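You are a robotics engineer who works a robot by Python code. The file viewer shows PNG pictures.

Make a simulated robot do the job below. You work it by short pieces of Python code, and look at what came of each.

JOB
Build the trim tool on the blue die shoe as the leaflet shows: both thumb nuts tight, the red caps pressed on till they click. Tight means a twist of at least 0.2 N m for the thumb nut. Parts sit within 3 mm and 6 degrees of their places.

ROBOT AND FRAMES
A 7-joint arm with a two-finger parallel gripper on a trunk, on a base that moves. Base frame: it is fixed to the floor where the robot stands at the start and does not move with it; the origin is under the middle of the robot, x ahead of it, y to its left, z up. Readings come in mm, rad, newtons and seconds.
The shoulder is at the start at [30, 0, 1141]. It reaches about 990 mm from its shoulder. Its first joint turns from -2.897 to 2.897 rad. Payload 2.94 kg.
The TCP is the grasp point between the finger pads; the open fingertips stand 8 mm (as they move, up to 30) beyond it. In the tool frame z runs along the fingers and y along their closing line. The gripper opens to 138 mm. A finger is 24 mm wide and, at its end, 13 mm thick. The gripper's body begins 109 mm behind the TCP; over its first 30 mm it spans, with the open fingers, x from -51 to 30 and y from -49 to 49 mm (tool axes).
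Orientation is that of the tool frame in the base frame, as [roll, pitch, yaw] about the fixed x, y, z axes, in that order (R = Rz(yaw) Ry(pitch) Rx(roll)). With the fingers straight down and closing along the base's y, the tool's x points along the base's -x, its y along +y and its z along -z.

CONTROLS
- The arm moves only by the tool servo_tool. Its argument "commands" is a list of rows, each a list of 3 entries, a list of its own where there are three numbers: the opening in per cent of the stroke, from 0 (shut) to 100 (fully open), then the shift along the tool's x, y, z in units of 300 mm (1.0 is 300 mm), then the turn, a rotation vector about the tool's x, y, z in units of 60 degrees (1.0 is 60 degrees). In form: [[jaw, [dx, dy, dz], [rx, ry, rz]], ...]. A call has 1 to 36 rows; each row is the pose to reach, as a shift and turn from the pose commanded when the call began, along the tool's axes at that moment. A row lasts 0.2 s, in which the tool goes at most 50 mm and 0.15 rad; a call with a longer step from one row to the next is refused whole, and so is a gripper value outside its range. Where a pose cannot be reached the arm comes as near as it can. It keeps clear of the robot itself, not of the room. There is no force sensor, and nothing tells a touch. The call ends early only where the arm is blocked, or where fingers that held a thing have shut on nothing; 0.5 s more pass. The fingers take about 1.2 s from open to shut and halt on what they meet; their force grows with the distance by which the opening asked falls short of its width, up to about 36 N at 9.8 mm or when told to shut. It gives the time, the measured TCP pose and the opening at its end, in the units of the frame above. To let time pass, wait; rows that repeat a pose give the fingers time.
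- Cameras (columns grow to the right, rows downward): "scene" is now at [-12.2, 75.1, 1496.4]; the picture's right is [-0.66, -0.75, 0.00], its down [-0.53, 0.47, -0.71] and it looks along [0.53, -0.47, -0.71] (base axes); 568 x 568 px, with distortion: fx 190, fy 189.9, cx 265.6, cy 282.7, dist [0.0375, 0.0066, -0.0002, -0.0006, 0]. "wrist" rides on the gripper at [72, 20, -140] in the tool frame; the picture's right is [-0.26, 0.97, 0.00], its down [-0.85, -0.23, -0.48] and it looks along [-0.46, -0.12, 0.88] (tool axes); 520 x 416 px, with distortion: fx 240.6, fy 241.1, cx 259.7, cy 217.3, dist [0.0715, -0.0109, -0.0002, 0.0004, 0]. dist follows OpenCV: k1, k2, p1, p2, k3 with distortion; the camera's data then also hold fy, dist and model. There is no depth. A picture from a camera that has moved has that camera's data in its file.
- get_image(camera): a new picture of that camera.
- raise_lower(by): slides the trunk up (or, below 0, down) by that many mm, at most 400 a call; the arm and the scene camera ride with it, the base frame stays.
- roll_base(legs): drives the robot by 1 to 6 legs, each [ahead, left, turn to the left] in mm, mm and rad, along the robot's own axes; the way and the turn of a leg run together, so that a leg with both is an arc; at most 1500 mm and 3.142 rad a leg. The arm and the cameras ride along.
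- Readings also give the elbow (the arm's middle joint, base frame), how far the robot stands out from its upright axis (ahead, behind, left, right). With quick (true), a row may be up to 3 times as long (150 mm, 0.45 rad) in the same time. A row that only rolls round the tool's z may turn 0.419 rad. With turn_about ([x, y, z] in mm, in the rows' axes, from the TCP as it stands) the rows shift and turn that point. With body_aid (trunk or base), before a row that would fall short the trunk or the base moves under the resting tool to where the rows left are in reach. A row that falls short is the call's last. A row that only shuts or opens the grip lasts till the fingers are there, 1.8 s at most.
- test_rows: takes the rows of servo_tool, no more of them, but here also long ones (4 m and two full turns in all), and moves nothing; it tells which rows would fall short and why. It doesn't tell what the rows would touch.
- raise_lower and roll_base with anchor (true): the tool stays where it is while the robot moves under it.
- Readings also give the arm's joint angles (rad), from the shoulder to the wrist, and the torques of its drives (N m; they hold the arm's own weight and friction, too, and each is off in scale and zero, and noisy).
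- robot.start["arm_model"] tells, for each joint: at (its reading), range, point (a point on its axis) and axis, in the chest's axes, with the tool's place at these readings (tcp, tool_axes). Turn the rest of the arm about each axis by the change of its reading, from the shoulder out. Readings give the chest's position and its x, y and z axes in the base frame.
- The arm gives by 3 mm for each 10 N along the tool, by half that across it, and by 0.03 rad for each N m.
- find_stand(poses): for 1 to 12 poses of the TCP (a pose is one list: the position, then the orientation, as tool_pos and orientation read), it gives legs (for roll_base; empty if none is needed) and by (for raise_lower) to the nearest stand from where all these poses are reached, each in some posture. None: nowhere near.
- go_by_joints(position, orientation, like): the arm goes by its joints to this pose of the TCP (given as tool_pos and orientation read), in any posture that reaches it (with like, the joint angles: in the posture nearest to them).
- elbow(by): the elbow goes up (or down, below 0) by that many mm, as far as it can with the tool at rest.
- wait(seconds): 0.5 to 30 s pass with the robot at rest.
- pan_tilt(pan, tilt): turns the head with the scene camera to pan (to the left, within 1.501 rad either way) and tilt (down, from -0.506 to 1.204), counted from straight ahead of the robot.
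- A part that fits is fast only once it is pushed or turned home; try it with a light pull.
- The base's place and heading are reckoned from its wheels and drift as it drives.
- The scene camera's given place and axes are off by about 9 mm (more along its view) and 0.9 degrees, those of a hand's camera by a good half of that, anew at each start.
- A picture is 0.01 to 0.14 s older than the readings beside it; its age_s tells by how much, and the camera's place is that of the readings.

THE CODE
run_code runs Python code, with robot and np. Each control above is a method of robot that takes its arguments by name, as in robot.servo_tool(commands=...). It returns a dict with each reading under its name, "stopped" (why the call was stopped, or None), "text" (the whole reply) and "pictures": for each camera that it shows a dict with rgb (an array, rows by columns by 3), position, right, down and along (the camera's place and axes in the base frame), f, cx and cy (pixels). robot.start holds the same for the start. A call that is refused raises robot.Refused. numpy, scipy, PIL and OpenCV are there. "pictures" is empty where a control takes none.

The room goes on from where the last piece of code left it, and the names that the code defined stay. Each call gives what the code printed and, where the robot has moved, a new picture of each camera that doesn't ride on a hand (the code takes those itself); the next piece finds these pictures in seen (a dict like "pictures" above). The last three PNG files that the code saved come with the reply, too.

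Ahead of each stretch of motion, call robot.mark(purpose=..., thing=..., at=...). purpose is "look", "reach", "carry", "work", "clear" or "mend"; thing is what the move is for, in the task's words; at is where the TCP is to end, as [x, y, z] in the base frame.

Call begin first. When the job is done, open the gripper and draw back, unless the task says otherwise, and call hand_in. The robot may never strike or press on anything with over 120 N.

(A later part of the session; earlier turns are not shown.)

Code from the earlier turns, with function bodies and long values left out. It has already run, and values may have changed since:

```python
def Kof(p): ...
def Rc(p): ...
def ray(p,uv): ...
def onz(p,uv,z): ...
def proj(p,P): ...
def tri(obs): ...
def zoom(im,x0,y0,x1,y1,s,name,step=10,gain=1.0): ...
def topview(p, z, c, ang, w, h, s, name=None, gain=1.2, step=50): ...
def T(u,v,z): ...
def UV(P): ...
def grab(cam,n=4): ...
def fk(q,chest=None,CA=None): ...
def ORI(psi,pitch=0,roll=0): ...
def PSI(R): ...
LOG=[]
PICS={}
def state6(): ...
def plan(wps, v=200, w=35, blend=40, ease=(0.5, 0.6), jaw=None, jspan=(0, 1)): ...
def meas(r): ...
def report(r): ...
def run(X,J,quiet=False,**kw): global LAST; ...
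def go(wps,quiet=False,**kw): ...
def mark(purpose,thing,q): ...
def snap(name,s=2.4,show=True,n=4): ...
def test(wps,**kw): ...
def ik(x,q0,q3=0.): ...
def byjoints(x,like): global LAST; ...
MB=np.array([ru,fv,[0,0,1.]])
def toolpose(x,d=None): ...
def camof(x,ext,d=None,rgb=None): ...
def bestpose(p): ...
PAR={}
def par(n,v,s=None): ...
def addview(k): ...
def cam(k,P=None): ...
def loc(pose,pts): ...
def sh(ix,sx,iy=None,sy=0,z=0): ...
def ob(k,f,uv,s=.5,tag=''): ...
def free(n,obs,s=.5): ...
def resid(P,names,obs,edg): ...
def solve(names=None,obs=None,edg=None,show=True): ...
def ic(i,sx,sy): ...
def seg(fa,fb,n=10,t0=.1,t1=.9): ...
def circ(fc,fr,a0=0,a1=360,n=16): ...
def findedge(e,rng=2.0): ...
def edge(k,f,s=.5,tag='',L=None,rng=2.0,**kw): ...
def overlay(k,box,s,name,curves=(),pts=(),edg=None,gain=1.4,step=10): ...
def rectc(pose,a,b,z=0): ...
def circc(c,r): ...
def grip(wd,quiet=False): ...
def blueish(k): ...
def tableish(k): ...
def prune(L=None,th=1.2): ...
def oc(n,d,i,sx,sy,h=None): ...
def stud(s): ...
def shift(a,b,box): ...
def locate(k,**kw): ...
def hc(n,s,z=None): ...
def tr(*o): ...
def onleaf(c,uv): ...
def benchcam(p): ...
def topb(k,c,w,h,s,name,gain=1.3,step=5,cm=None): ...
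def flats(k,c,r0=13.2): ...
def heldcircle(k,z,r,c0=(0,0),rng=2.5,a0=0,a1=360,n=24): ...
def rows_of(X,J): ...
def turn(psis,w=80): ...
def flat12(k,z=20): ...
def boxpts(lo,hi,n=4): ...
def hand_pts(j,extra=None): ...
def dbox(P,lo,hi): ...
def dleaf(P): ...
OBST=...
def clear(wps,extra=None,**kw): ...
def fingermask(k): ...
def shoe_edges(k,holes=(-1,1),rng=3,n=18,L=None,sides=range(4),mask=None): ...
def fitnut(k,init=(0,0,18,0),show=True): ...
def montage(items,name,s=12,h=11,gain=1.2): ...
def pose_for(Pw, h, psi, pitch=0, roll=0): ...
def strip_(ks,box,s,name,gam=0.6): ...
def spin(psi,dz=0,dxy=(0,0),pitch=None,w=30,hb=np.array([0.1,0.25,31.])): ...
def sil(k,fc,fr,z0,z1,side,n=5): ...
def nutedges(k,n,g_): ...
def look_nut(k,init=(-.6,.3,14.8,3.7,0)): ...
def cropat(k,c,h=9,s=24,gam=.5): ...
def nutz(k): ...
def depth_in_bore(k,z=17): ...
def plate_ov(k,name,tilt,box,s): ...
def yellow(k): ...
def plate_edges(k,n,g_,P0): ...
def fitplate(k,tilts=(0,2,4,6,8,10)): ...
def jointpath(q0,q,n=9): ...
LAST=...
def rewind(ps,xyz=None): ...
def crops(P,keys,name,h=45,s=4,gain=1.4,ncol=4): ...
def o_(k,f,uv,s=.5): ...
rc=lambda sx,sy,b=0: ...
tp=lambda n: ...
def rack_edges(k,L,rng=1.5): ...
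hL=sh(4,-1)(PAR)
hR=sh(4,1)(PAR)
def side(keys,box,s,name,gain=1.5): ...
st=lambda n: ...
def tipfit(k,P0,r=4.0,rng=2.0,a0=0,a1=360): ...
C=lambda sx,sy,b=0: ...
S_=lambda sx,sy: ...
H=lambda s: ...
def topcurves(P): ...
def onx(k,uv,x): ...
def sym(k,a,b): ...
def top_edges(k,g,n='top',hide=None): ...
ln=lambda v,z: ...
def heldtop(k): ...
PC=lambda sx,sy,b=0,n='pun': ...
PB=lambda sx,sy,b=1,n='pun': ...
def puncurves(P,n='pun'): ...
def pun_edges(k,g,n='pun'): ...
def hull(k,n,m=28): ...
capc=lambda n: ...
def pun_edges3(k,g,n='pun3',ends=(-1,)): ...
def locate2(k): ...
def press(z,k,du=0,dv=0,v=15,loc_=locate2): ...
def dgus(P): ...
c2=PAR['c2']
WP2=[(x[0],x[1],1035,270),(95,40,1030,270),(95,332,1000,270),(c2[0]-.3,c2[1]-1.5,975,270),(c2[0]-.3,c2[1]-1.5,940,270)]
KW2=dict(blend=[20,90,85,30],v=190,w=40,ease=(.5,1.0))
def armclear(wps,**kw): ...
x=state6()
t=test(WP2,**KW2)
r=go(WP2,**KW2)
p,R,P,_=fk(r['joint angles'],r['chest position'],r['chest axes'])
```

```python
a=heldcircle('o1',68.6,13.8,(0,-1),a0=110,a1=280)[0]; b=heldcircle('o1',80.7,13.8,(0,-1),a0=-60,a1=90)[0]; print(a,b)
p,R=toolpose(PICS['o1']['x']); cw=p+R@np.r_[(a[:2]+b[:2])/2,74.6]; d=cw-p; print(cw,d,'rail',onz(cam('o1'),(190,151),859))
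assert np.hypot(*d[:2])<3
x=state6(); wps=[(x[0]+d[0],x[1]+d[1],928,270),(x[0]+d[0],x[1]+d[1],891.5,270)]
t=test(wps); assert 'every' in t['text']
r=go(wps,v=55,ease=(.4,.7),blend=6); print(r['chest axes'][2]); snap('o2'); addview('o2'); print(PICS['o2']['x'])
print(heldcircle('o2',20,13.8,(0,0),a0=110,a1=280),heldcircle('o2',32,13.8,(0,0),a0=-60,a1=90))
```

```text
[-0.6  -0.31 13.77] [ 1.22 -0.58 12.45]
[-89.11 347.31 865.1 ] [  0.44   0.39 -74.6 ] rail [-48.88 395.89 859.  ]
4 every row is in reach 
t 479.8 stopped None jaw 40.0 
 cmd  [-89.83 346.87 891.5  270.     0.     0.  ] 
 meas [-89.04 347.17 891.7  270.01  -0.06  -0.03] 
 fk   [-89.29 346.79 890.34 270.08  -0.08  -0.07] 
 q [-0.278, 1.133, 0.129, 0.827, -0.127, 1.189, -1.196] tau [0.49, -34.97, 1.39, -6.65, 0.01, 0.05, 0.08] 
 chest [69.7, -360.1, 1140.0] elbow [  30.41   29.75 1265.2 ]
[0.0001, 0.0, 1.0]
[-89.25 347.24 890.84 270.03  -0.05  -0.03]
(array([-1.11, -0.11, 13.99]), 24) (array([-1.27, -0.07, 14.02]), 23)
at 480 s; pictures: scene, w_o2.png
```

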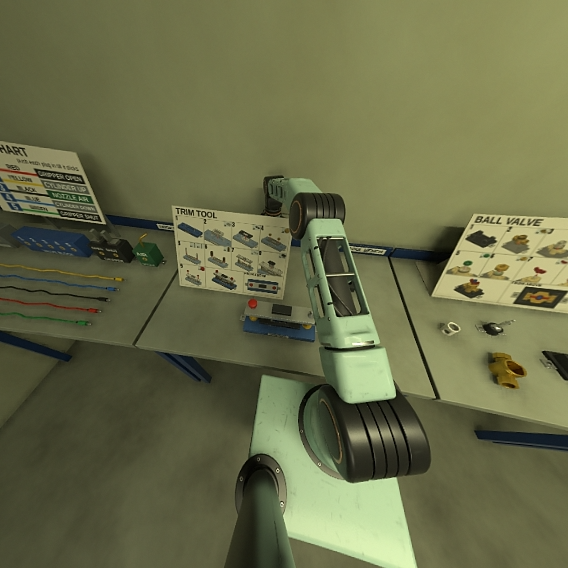

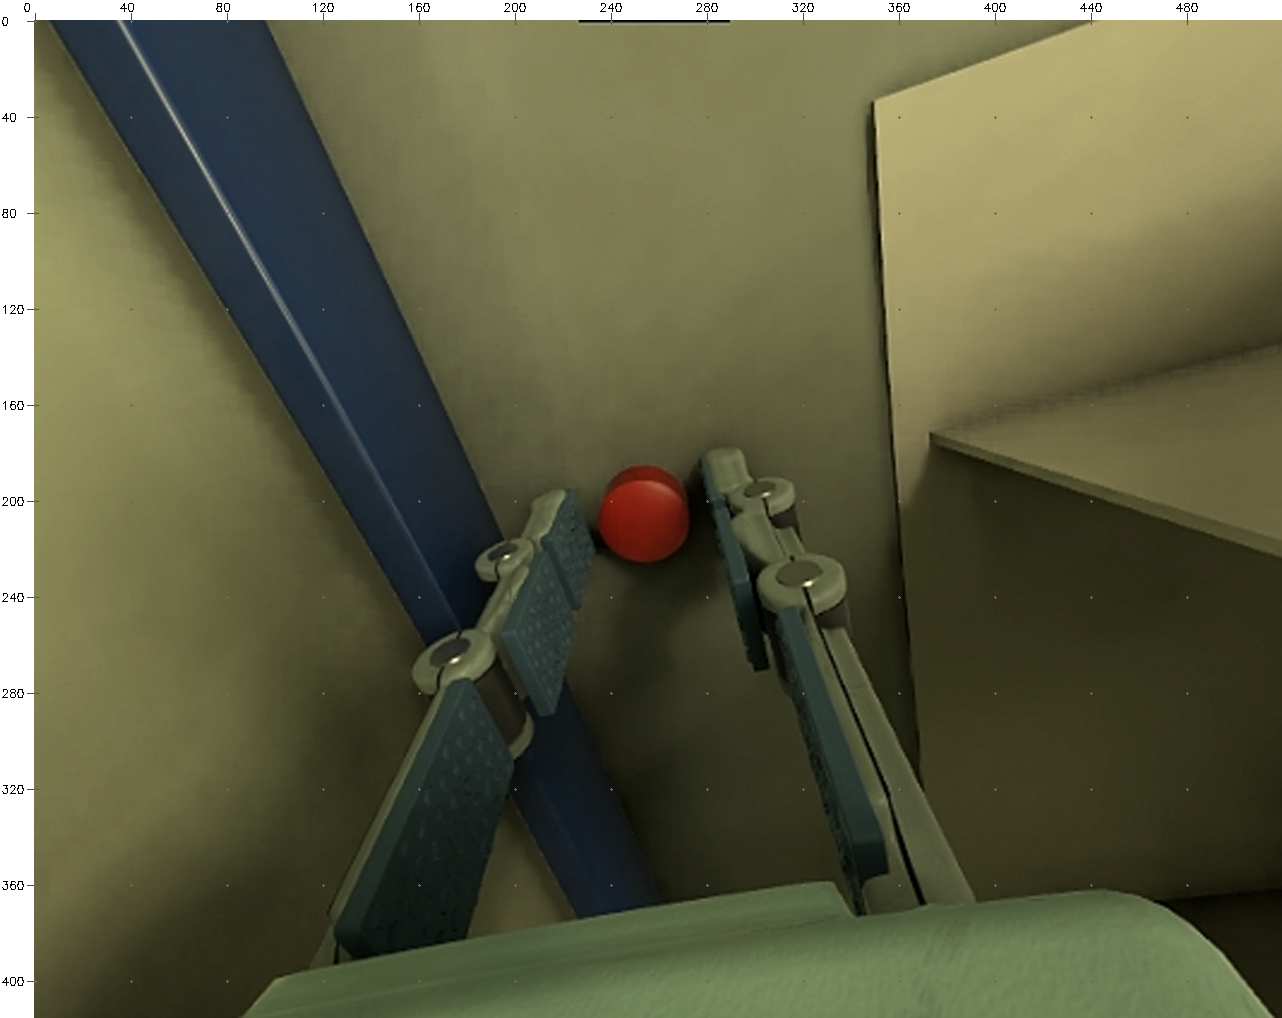

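```python
print(tipfit('m5',(86.2,-22.7,975)))
r=grip(0,quiet=True); print(r['gripper_width']); snap('o3',show=False); assert 24<r['gripper_width']<30
a=heldcircle('o3',20,13.8,(-1,0),a0=130,a1=250)[0]; b=heldcircle('o3',32,13.8,(-1,0),a0=-55,a1=60)[0]; print(a,b,'far',a[0]-a[2],'near',b[0]+b[2])
mark('carry','second red cap',(hR[0],hR[1],998)); x=state6()
wps=[(x[0],x[1]-3,975,270),(97,332,1000,270),(86.7,-22.8,1034,270),(86.7,-22.8,1010.5,270)]
kw=dict(blend=[35,85,20],v=190,w=40,ease=(.6,1.1))
t=test(wps,**kw); clear(wps,**kw); assert 'every' in t['text']
r=go(wps,**kw); snap('o4'); p,R=locate('o4')
a=heldcircle('o4',20,13.8,(-1,0),a0=130,a1=250)[0]; b=heldcircle('o4',32,13.8,(-1,0),a0=-55,a1=60)[0]; print(a,b,'far',a[0]-a[2],'near',b[0]+b[2])
HC=np.array([(a[0]-a[2]+b[0]+b[2])/2,(a[1]+b[1])/2,32]); print(HC,'cap bottom',p+R@HC)
overlay('o4',(200,120,310,235),9,'z.png',curves=topcurves({**PAR,'top':np.r_[-7.8,-22.5,950,-.15]})[::2]+[rectc(PAR['shoe'],122,50)],edg=[])
```

```text
(array([ 86.3 , -22.76,   3.98]), 19)
27.6
[-0.81  0.4  14.38] [-0.83  0.21 13.58] far -15.18649714940291 near 12.744832252000794
21 every row is in reach 
clearance {'leaflet': (39, [81.0, 301.0, 1001.0, 270.0]), 'wall': (10, [-90.0, 347.0, 892.0, 270.0]), 'rail': (9, [-90.0, 347.0, 892.0, 270.0]), 'pilRight': (4, [87.0, -23.0, 1010.0, 270.0]), 'sprR': (44, [87.0, -23.0, 1010.0, 270.0]), 'top': (30, [87.0, -23.0, 1010.0, 270.0]), 'punch': (51, [87.0, -23.0, 1010.0, 270.0]), 'lbase': (45, [-90.0, 347.0, 897.0, 270.0]), 'gusset': (47, [-90.0, 347.0, 892.0, 270.0])}
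t 485.6 stopped None jaw 27.6 
 cmd  [  86.7  -22.8 1010.5  270.     0.     0. ] 
 meas [  87.11  -23.94 1009.8   269.95   -0.06   -0.15] 
 fk   [  87.3   -24.3  1008.89  270.02   -0.1    -0.16] 
 q [-0.26, -0.094, -0.106, 2.44, -0.016, 0.798, -1.41] tau [0.36, -9.9, 1.01, -5.56, -0.01, 0.07, 0.11] 
 chest [69.6, -360.1, 1140.0] elbow [ 130.93 -292.77 1502.7 ]
o4 n 7 tool [  86.94  -23.5  1009.97] [269.96  -0.1   -0.14] d [-0.   -0.03  0.14 -0.   -0.    0.  ] true-cmd [ 0.24 -0.7  -0.53]
[-1.04  0.22 14.01] [-0.9   0.24 13.63] far -15.050315757511719 near 12.728577979910476
[-1.16  0.23 32.  ] cap bottom [ 85.83 -23.81 977.97]
at 486 s; pictures: scene, w_o4.png, z.png
```

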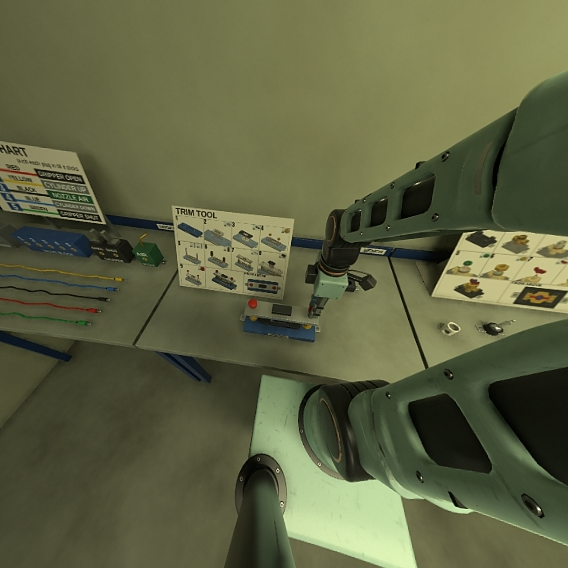

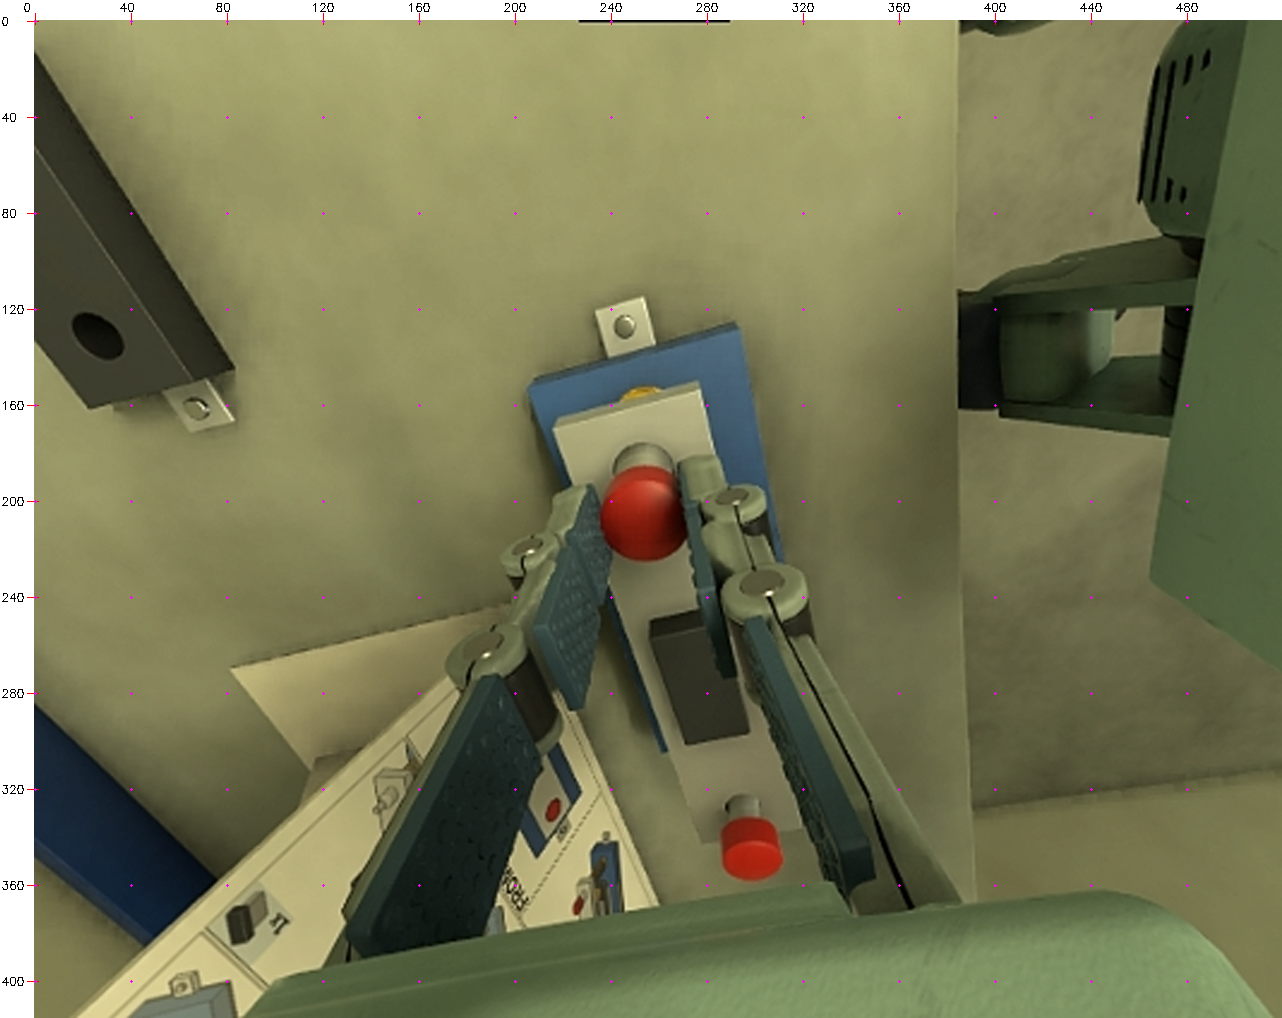

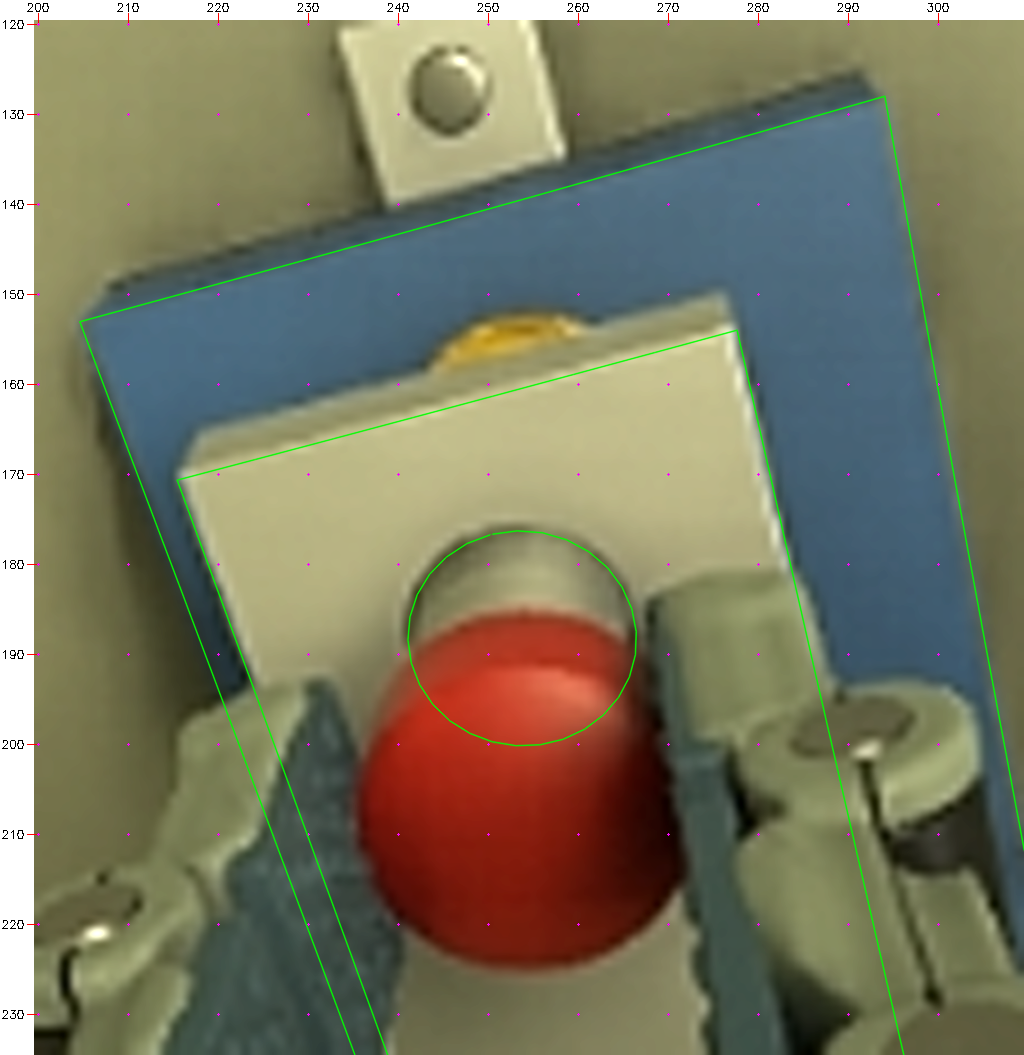

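```python
print(PAR['sdim'],PAR['sh_h'],PAR['scrR'],proj(cam('o4'),PAR['scrR']))
SC=lambda sx,sy,b=0:(lambda P:loc(P['shoe'],[sx*P['sdim'][0],sy*P['sdim'][1],-b*P['sh_h'][0]]))
def locate3(k):
    addview(k)
    for g in(2.5,1.2):
        L=[]; edge(k,seg(SC(1,-1,1),SC(1,1,1),6,.04,.34),L=L,rng=g); edge(k,seg(SC(1,-1,1),SC(1,1,1),6,.66,.96),L=L,rng=g); edge(k,seg(SC(1,-1),SC(-1,-1),10,.02,.24),L=L,rng=g); edge(k,seg(SC(1,1),SC(-1,1),8,.01,.14),L=L,rng=g)
        edge(k,seg(rc(-1,-1,1),rc(1,-1,1),8,.05,.6),L=L,rng=g); edge(k,seg(rc(-1,1),rc(1,1),4,.03,.2),L=L,rng=g)
        solve(['d_'+k],[],L,show=False); prune(L,1.); solve(['d_'+k],[],L,show=False)
    p,R=toolpose(PICS[k]['x'],PAR['d_'+k]); print(k,sum(e['ok'].sum() for e in L),p,PSI(MB.T@R),'true-cmd',p-PICS[k]['cmd'][:3],'cap bottom',p+R@HC); return p,R
p,R=locate3('o4'); d=np.array([86.3,-22.8])-(p+R@HC)[:2]; print(d); assert np.hypot(*d)<2
x=state6(); mark('work','second red cap',(x[0]+d[0],x[1]+d[1],998))
r=go([(x[0]+d[0],x[1]+d[1],1009,270),(x[0]+d[0],x[1]+d[1],999.5,270)],v=12,ease=(.3,.3),blend=1,quiet=True)
snap('o5',show=False); locate3('o5'); print(r['chest axes'][2],r['joint torques'])
side(['o4','o5'],(228,165,282,230),9,'z.png',1.5)
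```

```text
[122.02  49.89  38.82  23.79  94.15  53.94] [21.65] [126.07 -23.15 867.24] [[245.76 127.5 ]]
o4 41 [  86.77  -23.59 1010.26] [269.99  -0.11  -0.11] true-cmd [ 0.07 -0.79 -0.24] cap bottom [ 85.67 -23.88 978.26]
[0.63 1.08]
o5 41 [ 87.59 -21.23 999.78] [270.04  -0.07  -0.05] true-cmd [0.25 0.48 0.28] cap bottom [ 86.47 -21.5  967.78]
[0.0, 0.0, 1.0] [0.36, -9.1, 0.91, -5.32, 0.04, -0.06, 0.06]
at 487 s; pictures: scene, z.png
```

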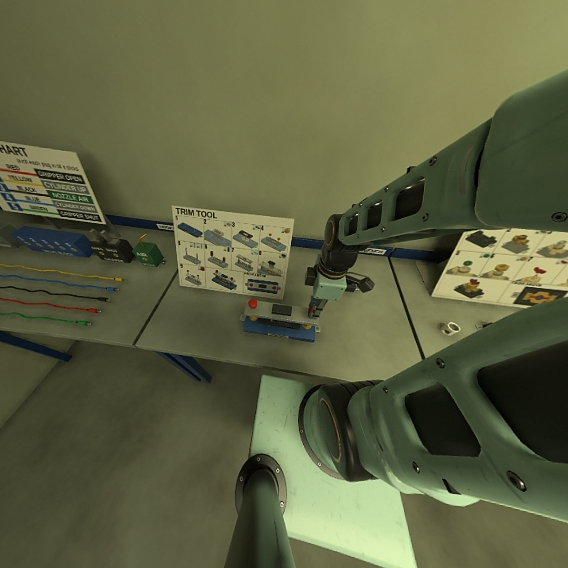

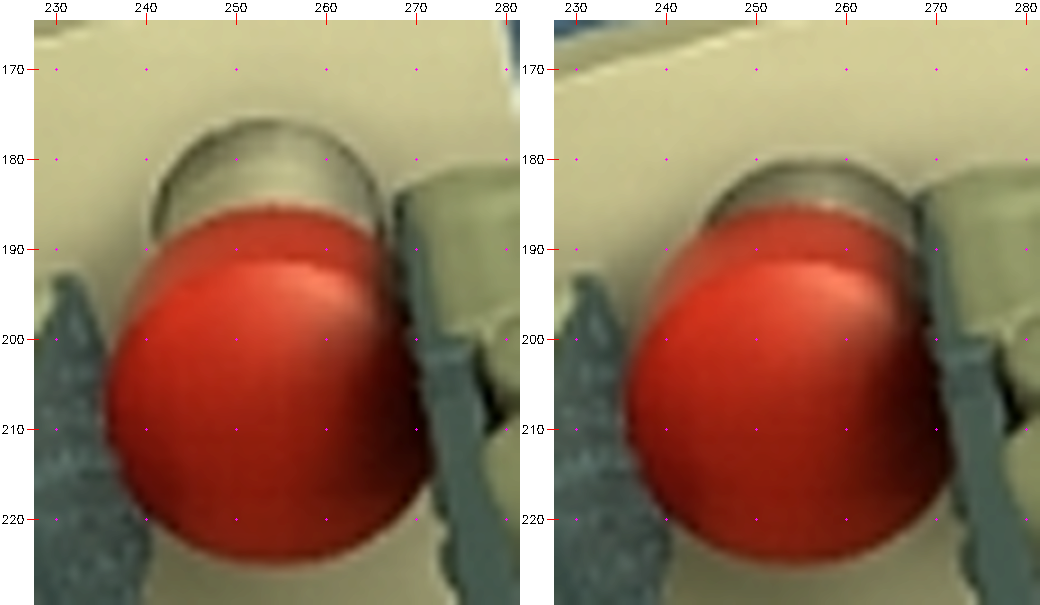

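```python
x=state6()
r=go([(x[0]-.1,x[1]-1.0,998.3,270),(x[0]-.1,x[1]-1.0,990,270)],v=10,ease=(.3,.3),blend=1,quiet=True)
snap('o6',show=False); locate3('o6'); print(r['chest axes'][2],r['joint torques'],r['gripper_width'],r['stopped'])
side(['o5','o6'],(228,165,282,230),9,'z.png',1.5)
```

```text
o6 40 [ 87.27 -22.12 998.24] [270.09  -0.09   0.08] true-cmd [0.03 0.6  8.24] cap bottom [ 86.16 -22.31 966.24]
[-0.0015, 0.0002, 1.0] [0.41, -2.63, 0.89, -1.46, 0.01, -0.98, 0.09] 27.6 None
at 489 s; pictures: scene, z.png
```

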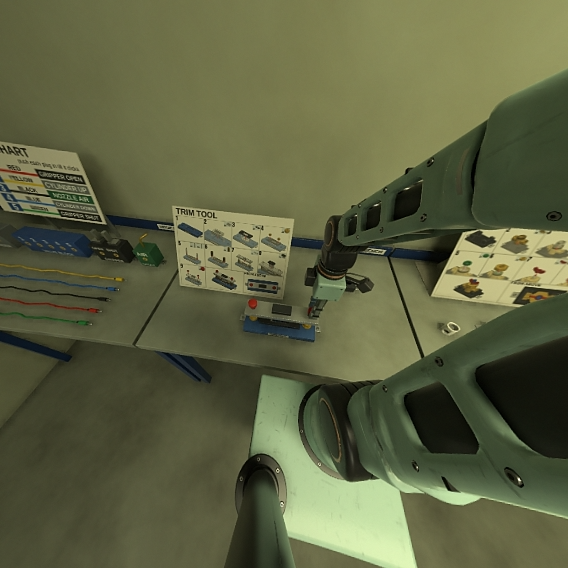

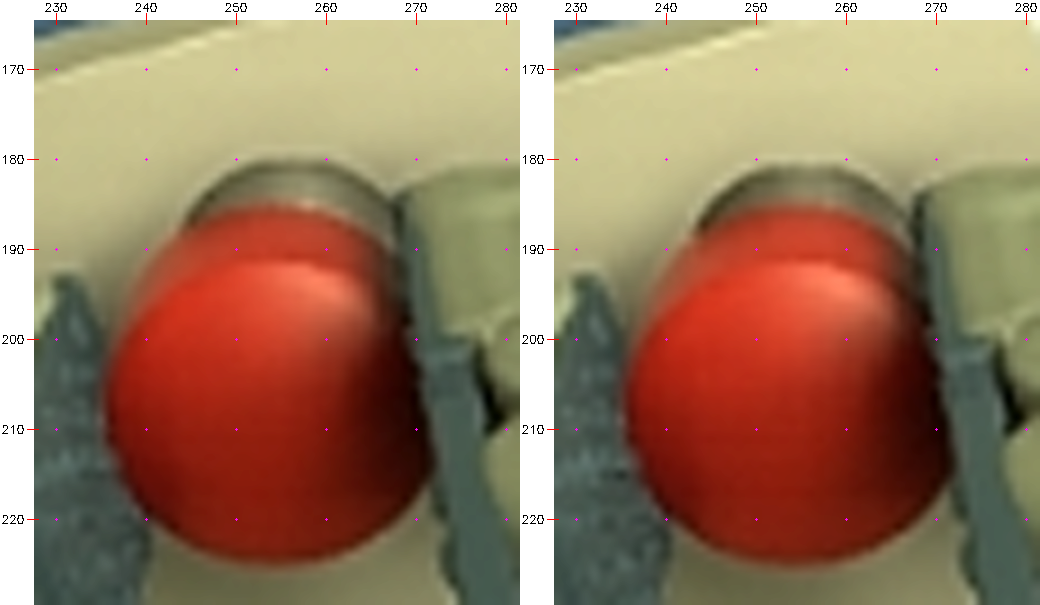

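```python
x=state6()
r=go([(x[0],x[1]-.2,1010,270)],v=22,ease=(.2,.4),quiet=True)
snap('o7',show=False); locate3('o7'); print(r['chest axes'][2],r['joint torques'],r['gripper_width'],r['stopped']); print('free',PICS['o4']['r']['joint torques'])
side(['o4','o7'],(234,166,276,200),18,'z.png',1.3)
```

```text
o7 42 [  87.38  -22.92 1010.33] [270.01  -0.11   0.02] true-cmd [ 0.15 -0.01  0.33] cap bottom [ 86.28 -23.14 978.32]
[0.0002, 0.0, 1.0] [0.2, -10.79, 1.08, -6.44, 0.0, 0.29, 0.12] 27.6 None
free [0.36, -9.9, 1.01, -5.56, -0.01, 0.07, 0.11]
at 491 s; pictures: scene, z.png
```

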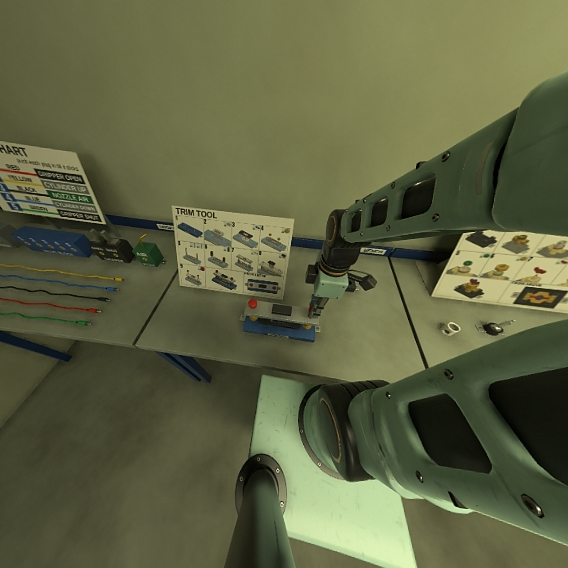

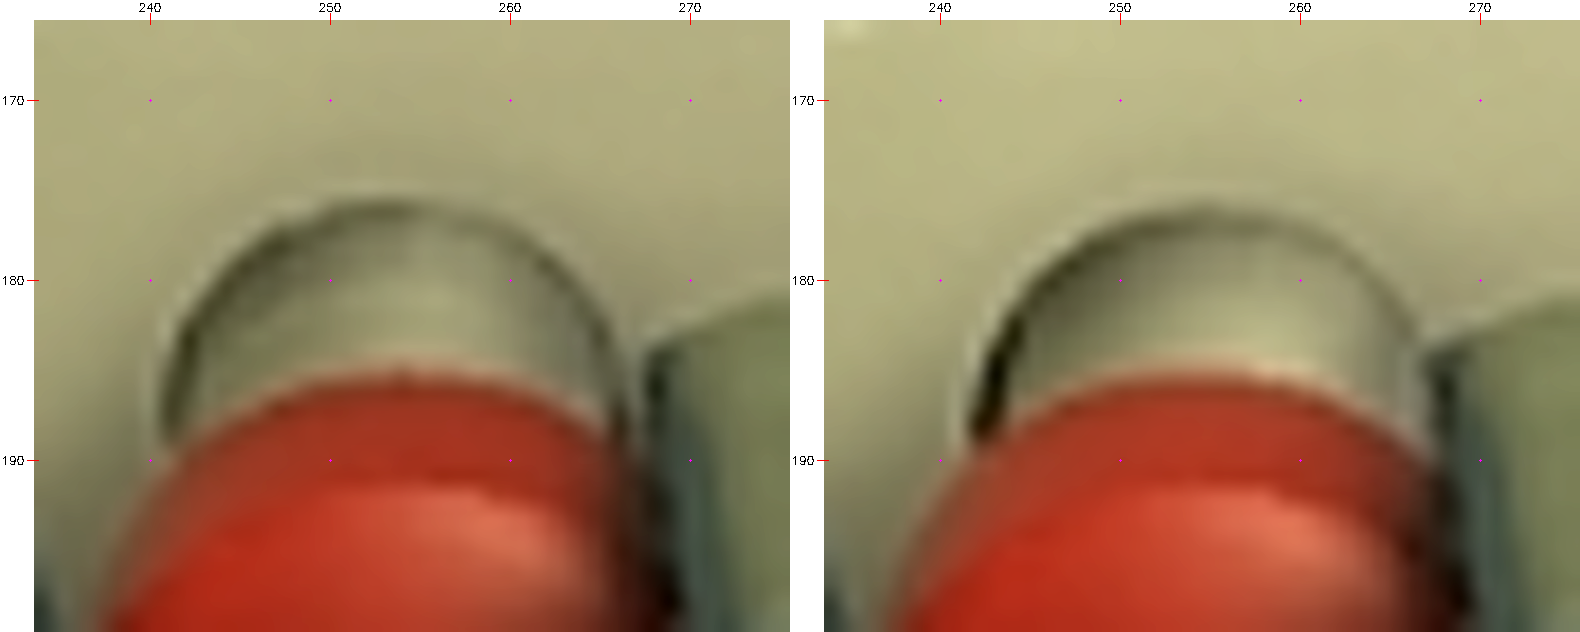

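```python
for k in('n3','n4','n5','n9','n10','n12','o4','o5','o7'): r_=PICS[k]['r']; print(k,PICS[k]['cmd'][2],r_['chest axes'],r_['joint torques'])
TT=[]
for i in range(4):
    r_=robot.wait(seconds=.5); TT.append(r_['joint torques']); print(r_['joint torques'],r_['chest axes'][2])
sc7=grab('scene',8); print({k:v for k,v in sc7.items() if k!='rgb'})
```

```text
n3 1016.0 [[0.9657, -0.2596, 0.0], [0.2596, 0.9657, 0.0], [0.0, 0.0, 1.0]] [0.8, -15.34, 1.11, -5.71, 0.12, 0.12, 0.06]
n4 1010.0 [[0.9657, -0.2596, 0.0], [0.2596, 0.9657, 0.0], [0.0, 0.0, 1.0]] [0.05, -14.19, 1.14, -5.6, -0.07, 0.05, 0.12]
n5 1000.0 [[0.9657, -0.2596, -0.0001], [0.2596, 0.9657, 0.0], [0.0001, 0.0, 1.0]] [0.43, -13.98, 1.12, -5.79, 0.04, 0.08, 0.07]
n9 1002.0 [[0.9657, -0.2596, -0.0001], [0.2596, 0.9657, -0.0001], [0.0001, 0.0001, 1.0]] [0.99, -15.6, 1.04, -5.6, -0.05, 0.25, 0.06]
n10 1011.0 [[0.9657, -0.2597, -0.0001], [0.2597, 0.9657, -0.0001], [0.0001, 0.0001, 1.0]] [0.18, -14.92, 1.21, -6.28, -0.01, 0.23, 0.11]
n12 997.8 [[0.9657, -0.2596, 0.0], [0.2596, 0.9657, 0.0], [0.0, 0.0, 1.0]] [0.24, -14.96, 1.18, -5.57, 0.04, 0.11, 0.08]
o4 1010.5 [[0.9657, -0.2596, 0.0], [0.2596, 0.9657, 0.0], [0.0, 0.0, 1.0]] [0.36, -9.9, 1.01, -5.56, -0.01, 0.07, 0.11]
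o5 999.5 [[0.9657, -0.2596, 0.0], [0.2596, 0.9657, 0.0], [0.0, 0.0, 1.0]] [0.36, -9.1, 0.91, -5.32, 0.04, -0.06, 0.06]
o7 1010.0 [[0.9657, -0.2596, -0.0002], [0.2596, 0.9657, 0.0], [0.0002, 0.0, 1.0]] [0.2, -10.79, 1.08, -6.44, 0.0, 0.29, 0.12]
[0.29, -9.97, 1.02, -6.22, 0.03, 0.14, 0.07] [0.0001, 0.0, 1.0]
[0.3, -10.56, 1.05, -6.29, 0.03, 0.15, 0.05] [0.0002, 0.0, 1.0]
[0.24, -10.42, 1.04, -6.28, 0.04, 0.15, 0.11] [0.0001, 0.0, 1.0]
[0.16, -10.42, 0.84, -6.15, 0.04, 0.17, 0.08] [0.0001, 0.0, 1.0]
{'position': array([ 109.7, -217.7, 1484.9]), 'right': array([-0.11, -0.99,  0.  ]), 'down': array([-0.79,  0.09, -0.61]), 'along': array([ 0.6 , -0.07, -0.79]), 'f': 190.0, 'cx': 265.6, 'cy': 282.7, 'fy': 189.9, 'dist': array([ 0.04,  0.01, -0.  , -0.  ,  0.  ]), 'model': 'radial', 'age_s': 0.035, 'spread': array([0., 0., 0.])}
at 493 s; pictures: scene
```

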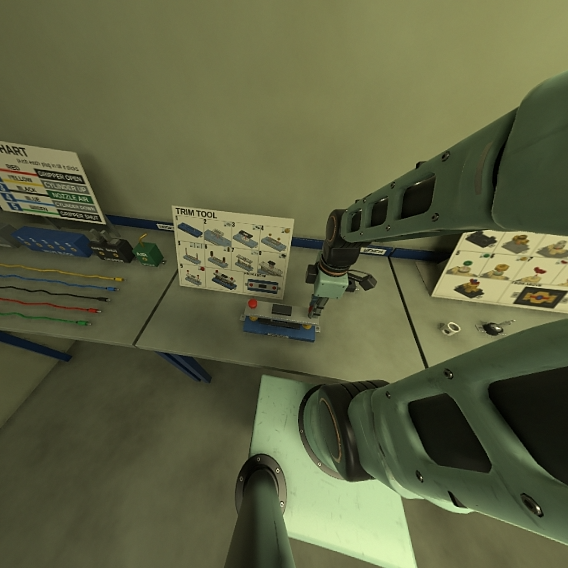

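```python
x=state6()
r=go([(x[0],x[1]-.2,995.5,270)],v=22,ease=(.2,.4),quiet=True)
snap('o8',show=False); locate3('o8'); print(r['chest axes'][2],r['joint torques'],r['gripper_width'],r['stopped'])
for (xa,ra),(xb,rb) in zip(LOG[-72:-1],LOG[-71:]):
    print(np.round(xb[:3]),'dz %.0f'%(xb[2]-xa[2]),'jaw',rb['gripper_width'],np.round(np.array(rb['chest axes'][2][:2])*1e4).astype(int))
```

```text
o8 39 [ 87.39 -22.49 998.61] [270.07  -0.09  -0.02] true-cmd [0.16 0.63 3.11] cap bottom [ 86.28 -22.73 966.61]
[-0.0004, 0.0, 1.0] [0.4, -7.03, 0.88, -4.7, 0.14, -0.25, 0.04] 27.6 None
[-62. -24. 938.] dz 0 jaw 25.6 [ 2 -1]
[-62. -24. 938.] dz 0 jaw 25.1 [0 0]
[-62. -24. 938.] dz 0 jaw 25.6 [ 0 -1]
[-62. -24. 938.] dz 0 jaw 37.8 [0 0]
[ 46. -23. 937.] dz -0 jaw 37.8 [ 1 -1]
[ 46. -23. 937.] dz 0 jaw 25.0 [0 0]
[ 46. -23. 937.] dz 0 jaw 25.0 [0 0]
[ 46. -23. 937.] dz 0 jaw 25.0 [0 0]
[ 46. -23. 937.] dz 0 jaw 25.7 [0 0]
[ 46. -23. 937.] dz 0 jaw 25.4 [0 0]
[ 46. -23. 937.] dz 0 jaw 25.4 [0 3]
[ 46. -23. 937.] dz 0 jaw 42.3 [0 0]
[ 178.  178. 1022.] dz 85 jaw 42.3 [ 2 -1]
[178. 187. 954.] dz -68 jaw 34.4 [1 0]
[178. 187. 954.] dz 0 jaw 16.0 [0 0]
[-102.  -23.  983.] dz 29 jaw 16.0 [2 0]
[-102.  -23.  952.] dz -31 jaw 16.0 [-1  0]
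[-102.  -23.  949.] dz -3 jaw 16.0 [-5 -2]
[-102.  -23.  953.] dz 4 jaw 16.0 [1 1]
[-102.  -23.  953.] dz 0 jaw 32.0 [0 0]
[247. 186. 954.] dz 1 jaw 37.8 [0 0]
[247. 186. 954.] dz 0 jaw 20.8 [0 0]
[ 86. -23. 983.] dz 29 jaw 20.8 [2 0]
[ 86. -22. 950.] dz -33 jaw 20.8 [-2  1]
[ 86. -22. 953.] dz 3 jaw 20.8 [2 0]
[ 86. -22. 953.] dz 0 jaw 36.0 [0 0]
[371.  56. 916.] dz -37 jaw 49.6 [ 1 -1]
[371.  56. 916.] dz 0 jaw 31.1 [0 0]
[-104.  -23. 1042.] dz 126 jaw 31.1 [1 0]
[-104.  -23.  937.] dz -105 jaw 31.1 [-5 -1]
[-103.  -23.  939.] dz 2 jaw 31.1 [0 0]
[-103.  -23.  939.] dz 0 jaw 46.1 [0 0]
[324. 243. 916.] dz -23 jaw 50.2 [1 0]
[324. 243. 916.] dz 0 jaw 30.7 [0 0]
[  86.  -23. 1040.] dz 124 jaw 30.7 [0 0]
[ 86. -23. 937.] dz -103 jaw 30.7 [-2  1]
[ 86. -23. 937.] dz 0 jaw 46.3 [-1  0]
[239. 338. 940.] dz 3 jaw 61.8 [0 0]
[237. 339. 890.] dz -50 jaw 61.8 [0 0]
[237. 339. 890.] dz 0 jaw 53.8 [0 0]
[237. 327. 930.] dz 40 jaw 53.8 [ 5 -1]
[  -9.  -23. 1014.] dz 84 jaw 53.8 [3 2]
[ -9. -23. 967.] dz -46 jaw 53.8 [2 1]
[ -9. -23. 967.] dz 0 jaw 68.4 [0 0]
[108.  99. 924.] dz -43 jaw 46.0 [-1  0]
[108.  99. 924.] dz 0 jaw 30.1 [0 0]
[  -9.  -23. 1019.] dz 95 jaw 30.1 [3 2]
[ -9. -22. 980.] dz -39 jaw 30.1 [-7 -1]
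[ -9. -22. 983.] dz 3 jaw 30.1 [-1  0]
[ -9. -22. 983.] dz 0 jaw 44.6 [-1  0]
[-201.   19.  891.] dz -92 jaw 44.6 [0 0]
[-201.   19.  891.] dz 0 jaw 27.6 [0 0]
[-122.  -23. 1016.] dz 125 jaw 27.6 [0 0]
[-101.  -22. 1010.] dz -6 jaw 27.6 [0 0]
[-102.  -23. 1000.] dz -10 jaw 27.6 [1 0]
[-102.  -23.  996.] dz -4 jaw 27.6 [-4 -1]
[-102.  -23.  993.] dz -3 jaw 27.6 [-9 -3]
[-102.  -23.  990.] dz -3 jaw 27.6 [-15  -6]
[-102.  -23. 1002.] dz 12 jaw 27.6 [1 1]
[-102.  -23. 1011.] dz 9 jaw 27.6 [1 1]
[-102.  -23.  996.] dz -16 jaw 27.6 [-5 -2]
[-102.  -23.  998.] dz 2 jaw 27.6 [-2 -1]
[-102.  -23.  998.] dz 0 jaw 40.0 [0 0]
[-90. 346. 940.] dz -58 jaw 40.0 [-1  0]
[-90. 347. 892.] dz -48 jaw 40.0 [1 0]
[-90. 347. 892.] dz 0 jaw 27.6 [0 0]
[  87.  -23. 1010.] dz 119 jaw 27.6 [0 0]
[  87.  -22. 1000.] dz -11 jaw 27.6 [0 0]
[ 87. -23. 990.] dz -10 jaw 27.6 [-15   2]
[  87.  -23. 1010.] dz 20 jaw 27.6 [2 0]
[ 87. -23. 996.] dz -14 jaw 27.6 [-4  0]
at 494 s; pictures: scene
```

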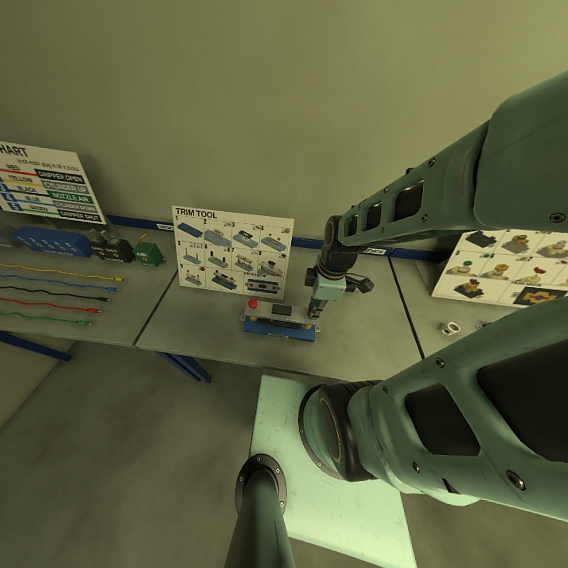

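```python
x=state6(); mark('clear','second red cap',(190,-20,1090))
run(np.array([[x[0],x[1],998,x[3],0,0]]),np.array([0.]),quiet=True); grip(44,quiet=True)
wps=[(x[0],x[1],1060,270),(190,-20,1090,270)]; kw=dict(blend=35,v=150,jaw=80,jspan=(.3,1))
t=test(wps,**kw); assert 'every' in t['text']
r=go(wps,**kw); snap('p1'); locate3('p1')
zc=lambda c,z,r_:circ(lambda P:np.r_[c[:2],z],lambda P:r_,0,359,40)(PAR)
cv=[rectc(np.r_[-7.9,-22.64,950,-.17],118,27),rectc(np.r_[-7.9,-22.64,963,-.17],30.4,15)]+[zc(h,z,13.8) for h in(hL,hR) for z in(966,978)]+[zc(hR,880.6,16)]
overlay('p1',(210,165,330,365),6,'z.png',curves=cv,edg=[],gain=1.2,step=20)
s=grab('scene',6); zoom(s['rgb'],160,190,400,360,6,'z1.png',20,1.5)
```

```text
9 every row is in reach 
t 497.3 stopped None jaw 79.9 
 cmd  [ 190.  -20. 1090.  270.    0.    0.] 
 meas [ 191.07  -18.92 1090.7   270.12   -0.06    0.15] 
 fk   [ 192.05  -20.14 1091.44  270.08   -0.11    0.25] 
 q [-0.178, -0.229, -0.353, 2.281, -0.091, 1.073, -1.7] tau [0.05, -7.16, 1.55, -6.37, -0.03, -0.03, 0.1] 
 chest [69.5, -360.2, 1141.3] elbow [ 146.07 -342.24 1496.6 ]
p1 42 [ 191.35  -20.33 1090.74] [270.1   -0.04   0.16] true-cmd [ 1.35 -0.33  0.74] cap bottom [ 190.21  -20.48 1058.74]
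at 497 s; pictures: scene, w_p1.png, z.png, z1.png
```

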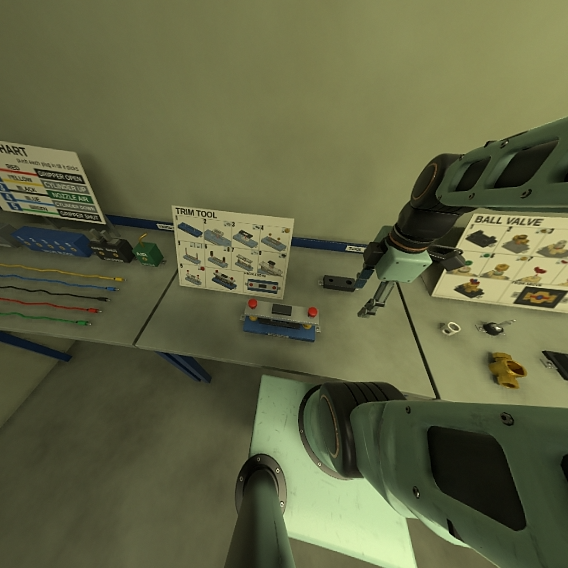

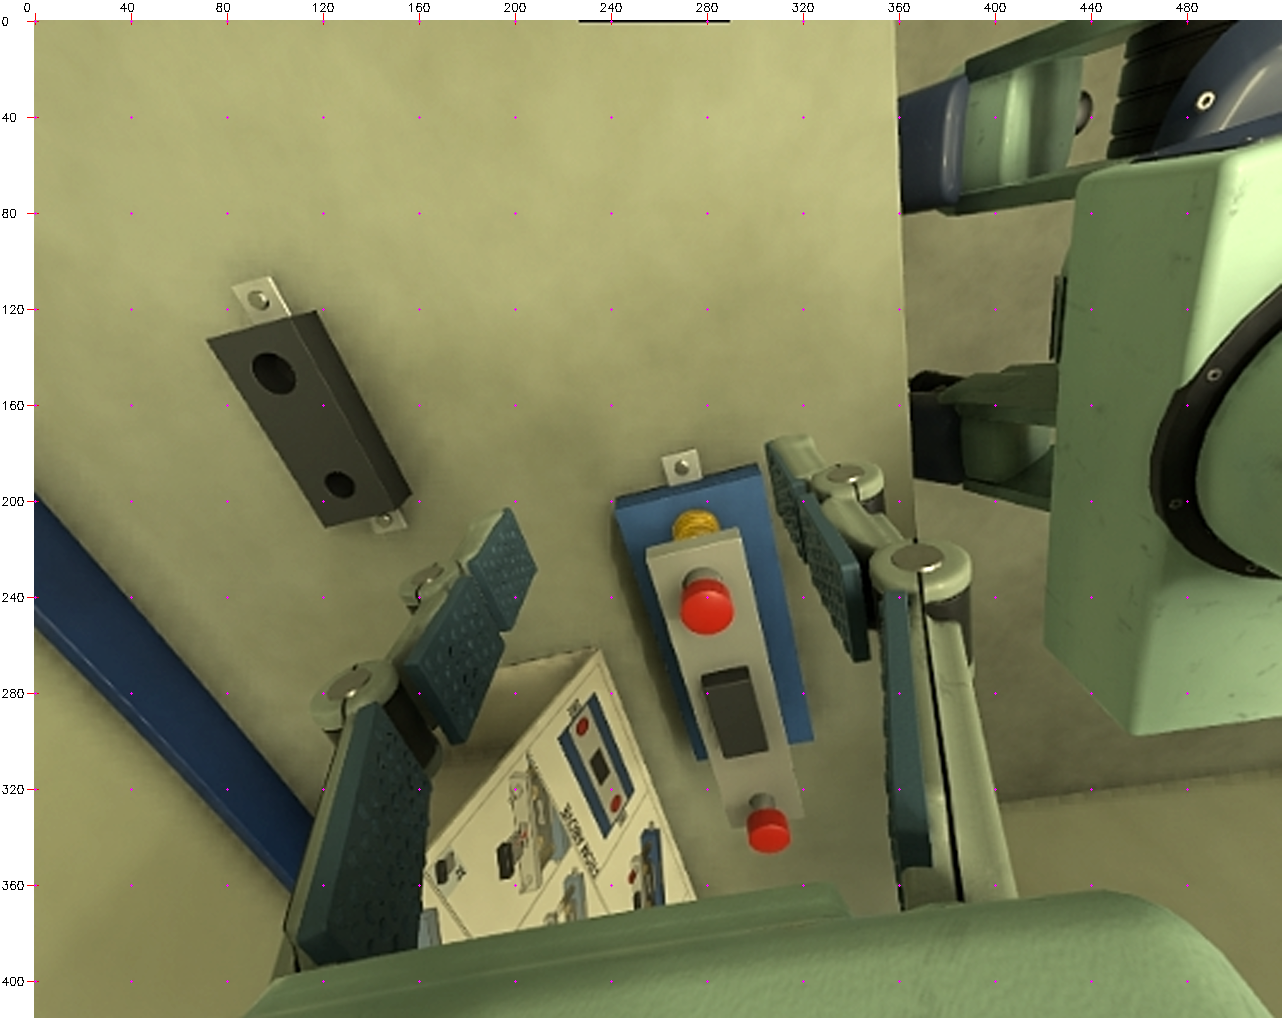

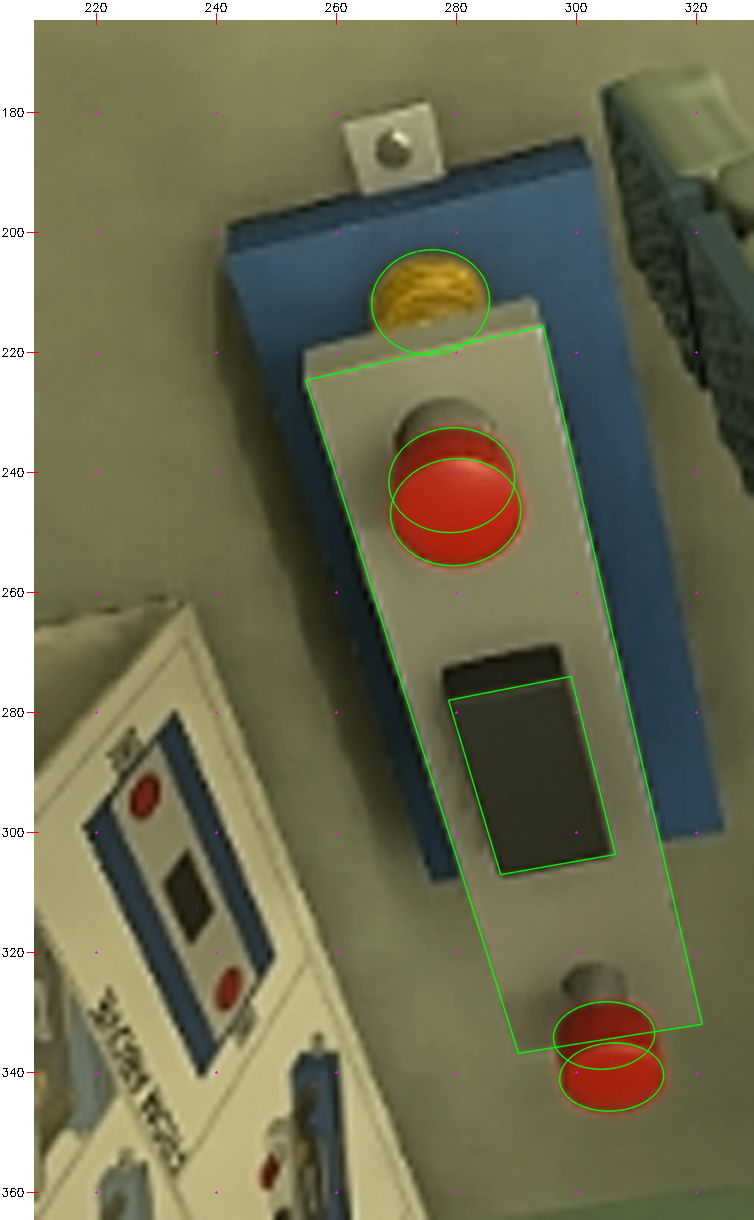

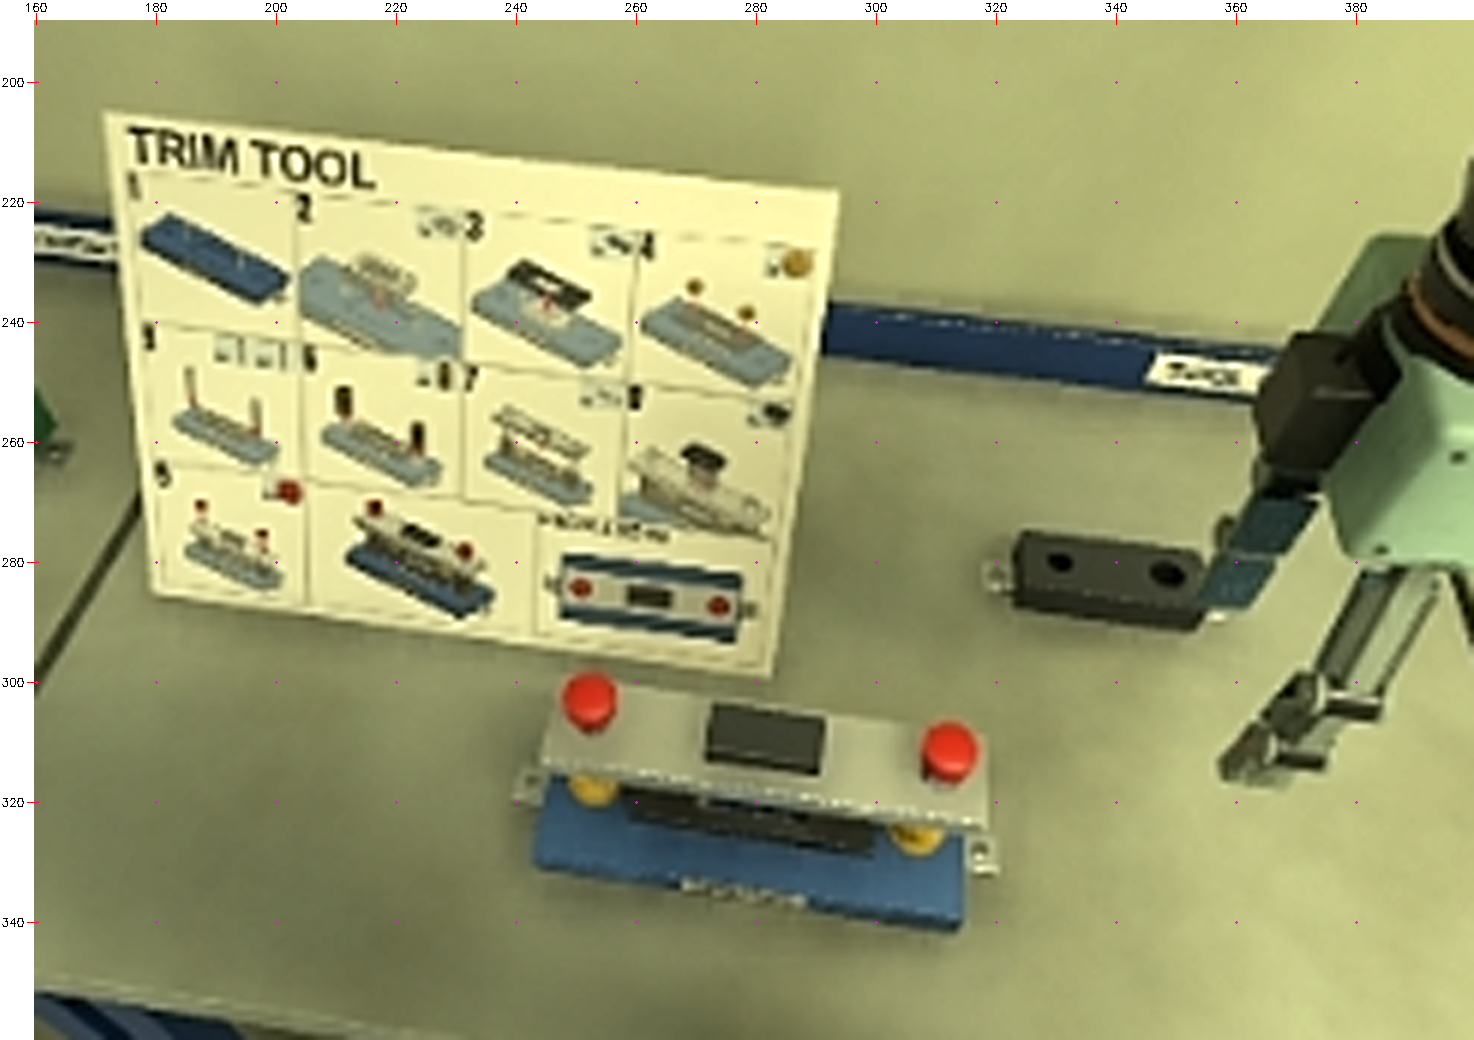

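```python
def flatw(k,c,z=917.3):
    c,_=tipfit(k,(c[0],c[1],z),12.7); c3=np.r_[c[:2],z]; e=dict(k=k,f=circ(lambda P:c3,lambda P:c[2],n=180),w=.3); findedge(e,1.3)
    Q=np.array([onz(cam(k),uv,z) for uv in e['uv']])-c3; r=np.hypot(Q[:,0],Q[:,1]); a=np.arctan2(Q[:,1],Q[:,0]); ok=e['ok']
    A=np.stack([1+0*a,np.cos(a),np.sin(a),np.cos(2*a),np.sin(2*a),np.cos(12*a),np.sin(12*a)],1); w_=np.linalg.lstsq(A[ok],r[ok],rcond=None)[0]
    print(k,c,'amp %.2f flat %.1f'%(np.hypot(*w_[5:]),((np.degrees(np.arctan2(w_[6],w_[5]))+180)/12)%30))
for k in('g6','h4','j3','j5'): flatw(k,(-61.85,-22.54))
for k in('g6','h4','h6'): flatw(k,(46.2,-22.75))
```

```text
g6 [-62.43 -22.08  12.76] amp 0.15 flat 5.9
h4 [-61.99 -22.39  12.76] amp 0.14 flat 6.2
j3 [-61.87 -22.42  12.71] amp 0.17 flat 8.3
j5 [-62.47 -22.46  12.8 ] amp 0.18 flat 6.4
g6 [ 46.05 -22.48  12.72] amp 0.10 flat 6.7
h4 [ 46.45 -22.69  12.78] amp 0.16 flat 7.6
h6 [ 46.44 -22.73  12.75] amp 0.15 flat 7.7
at 497 s; pictures: none, as the robot has not moved
```

Request:
hand_in()

```text
Handed in.
```

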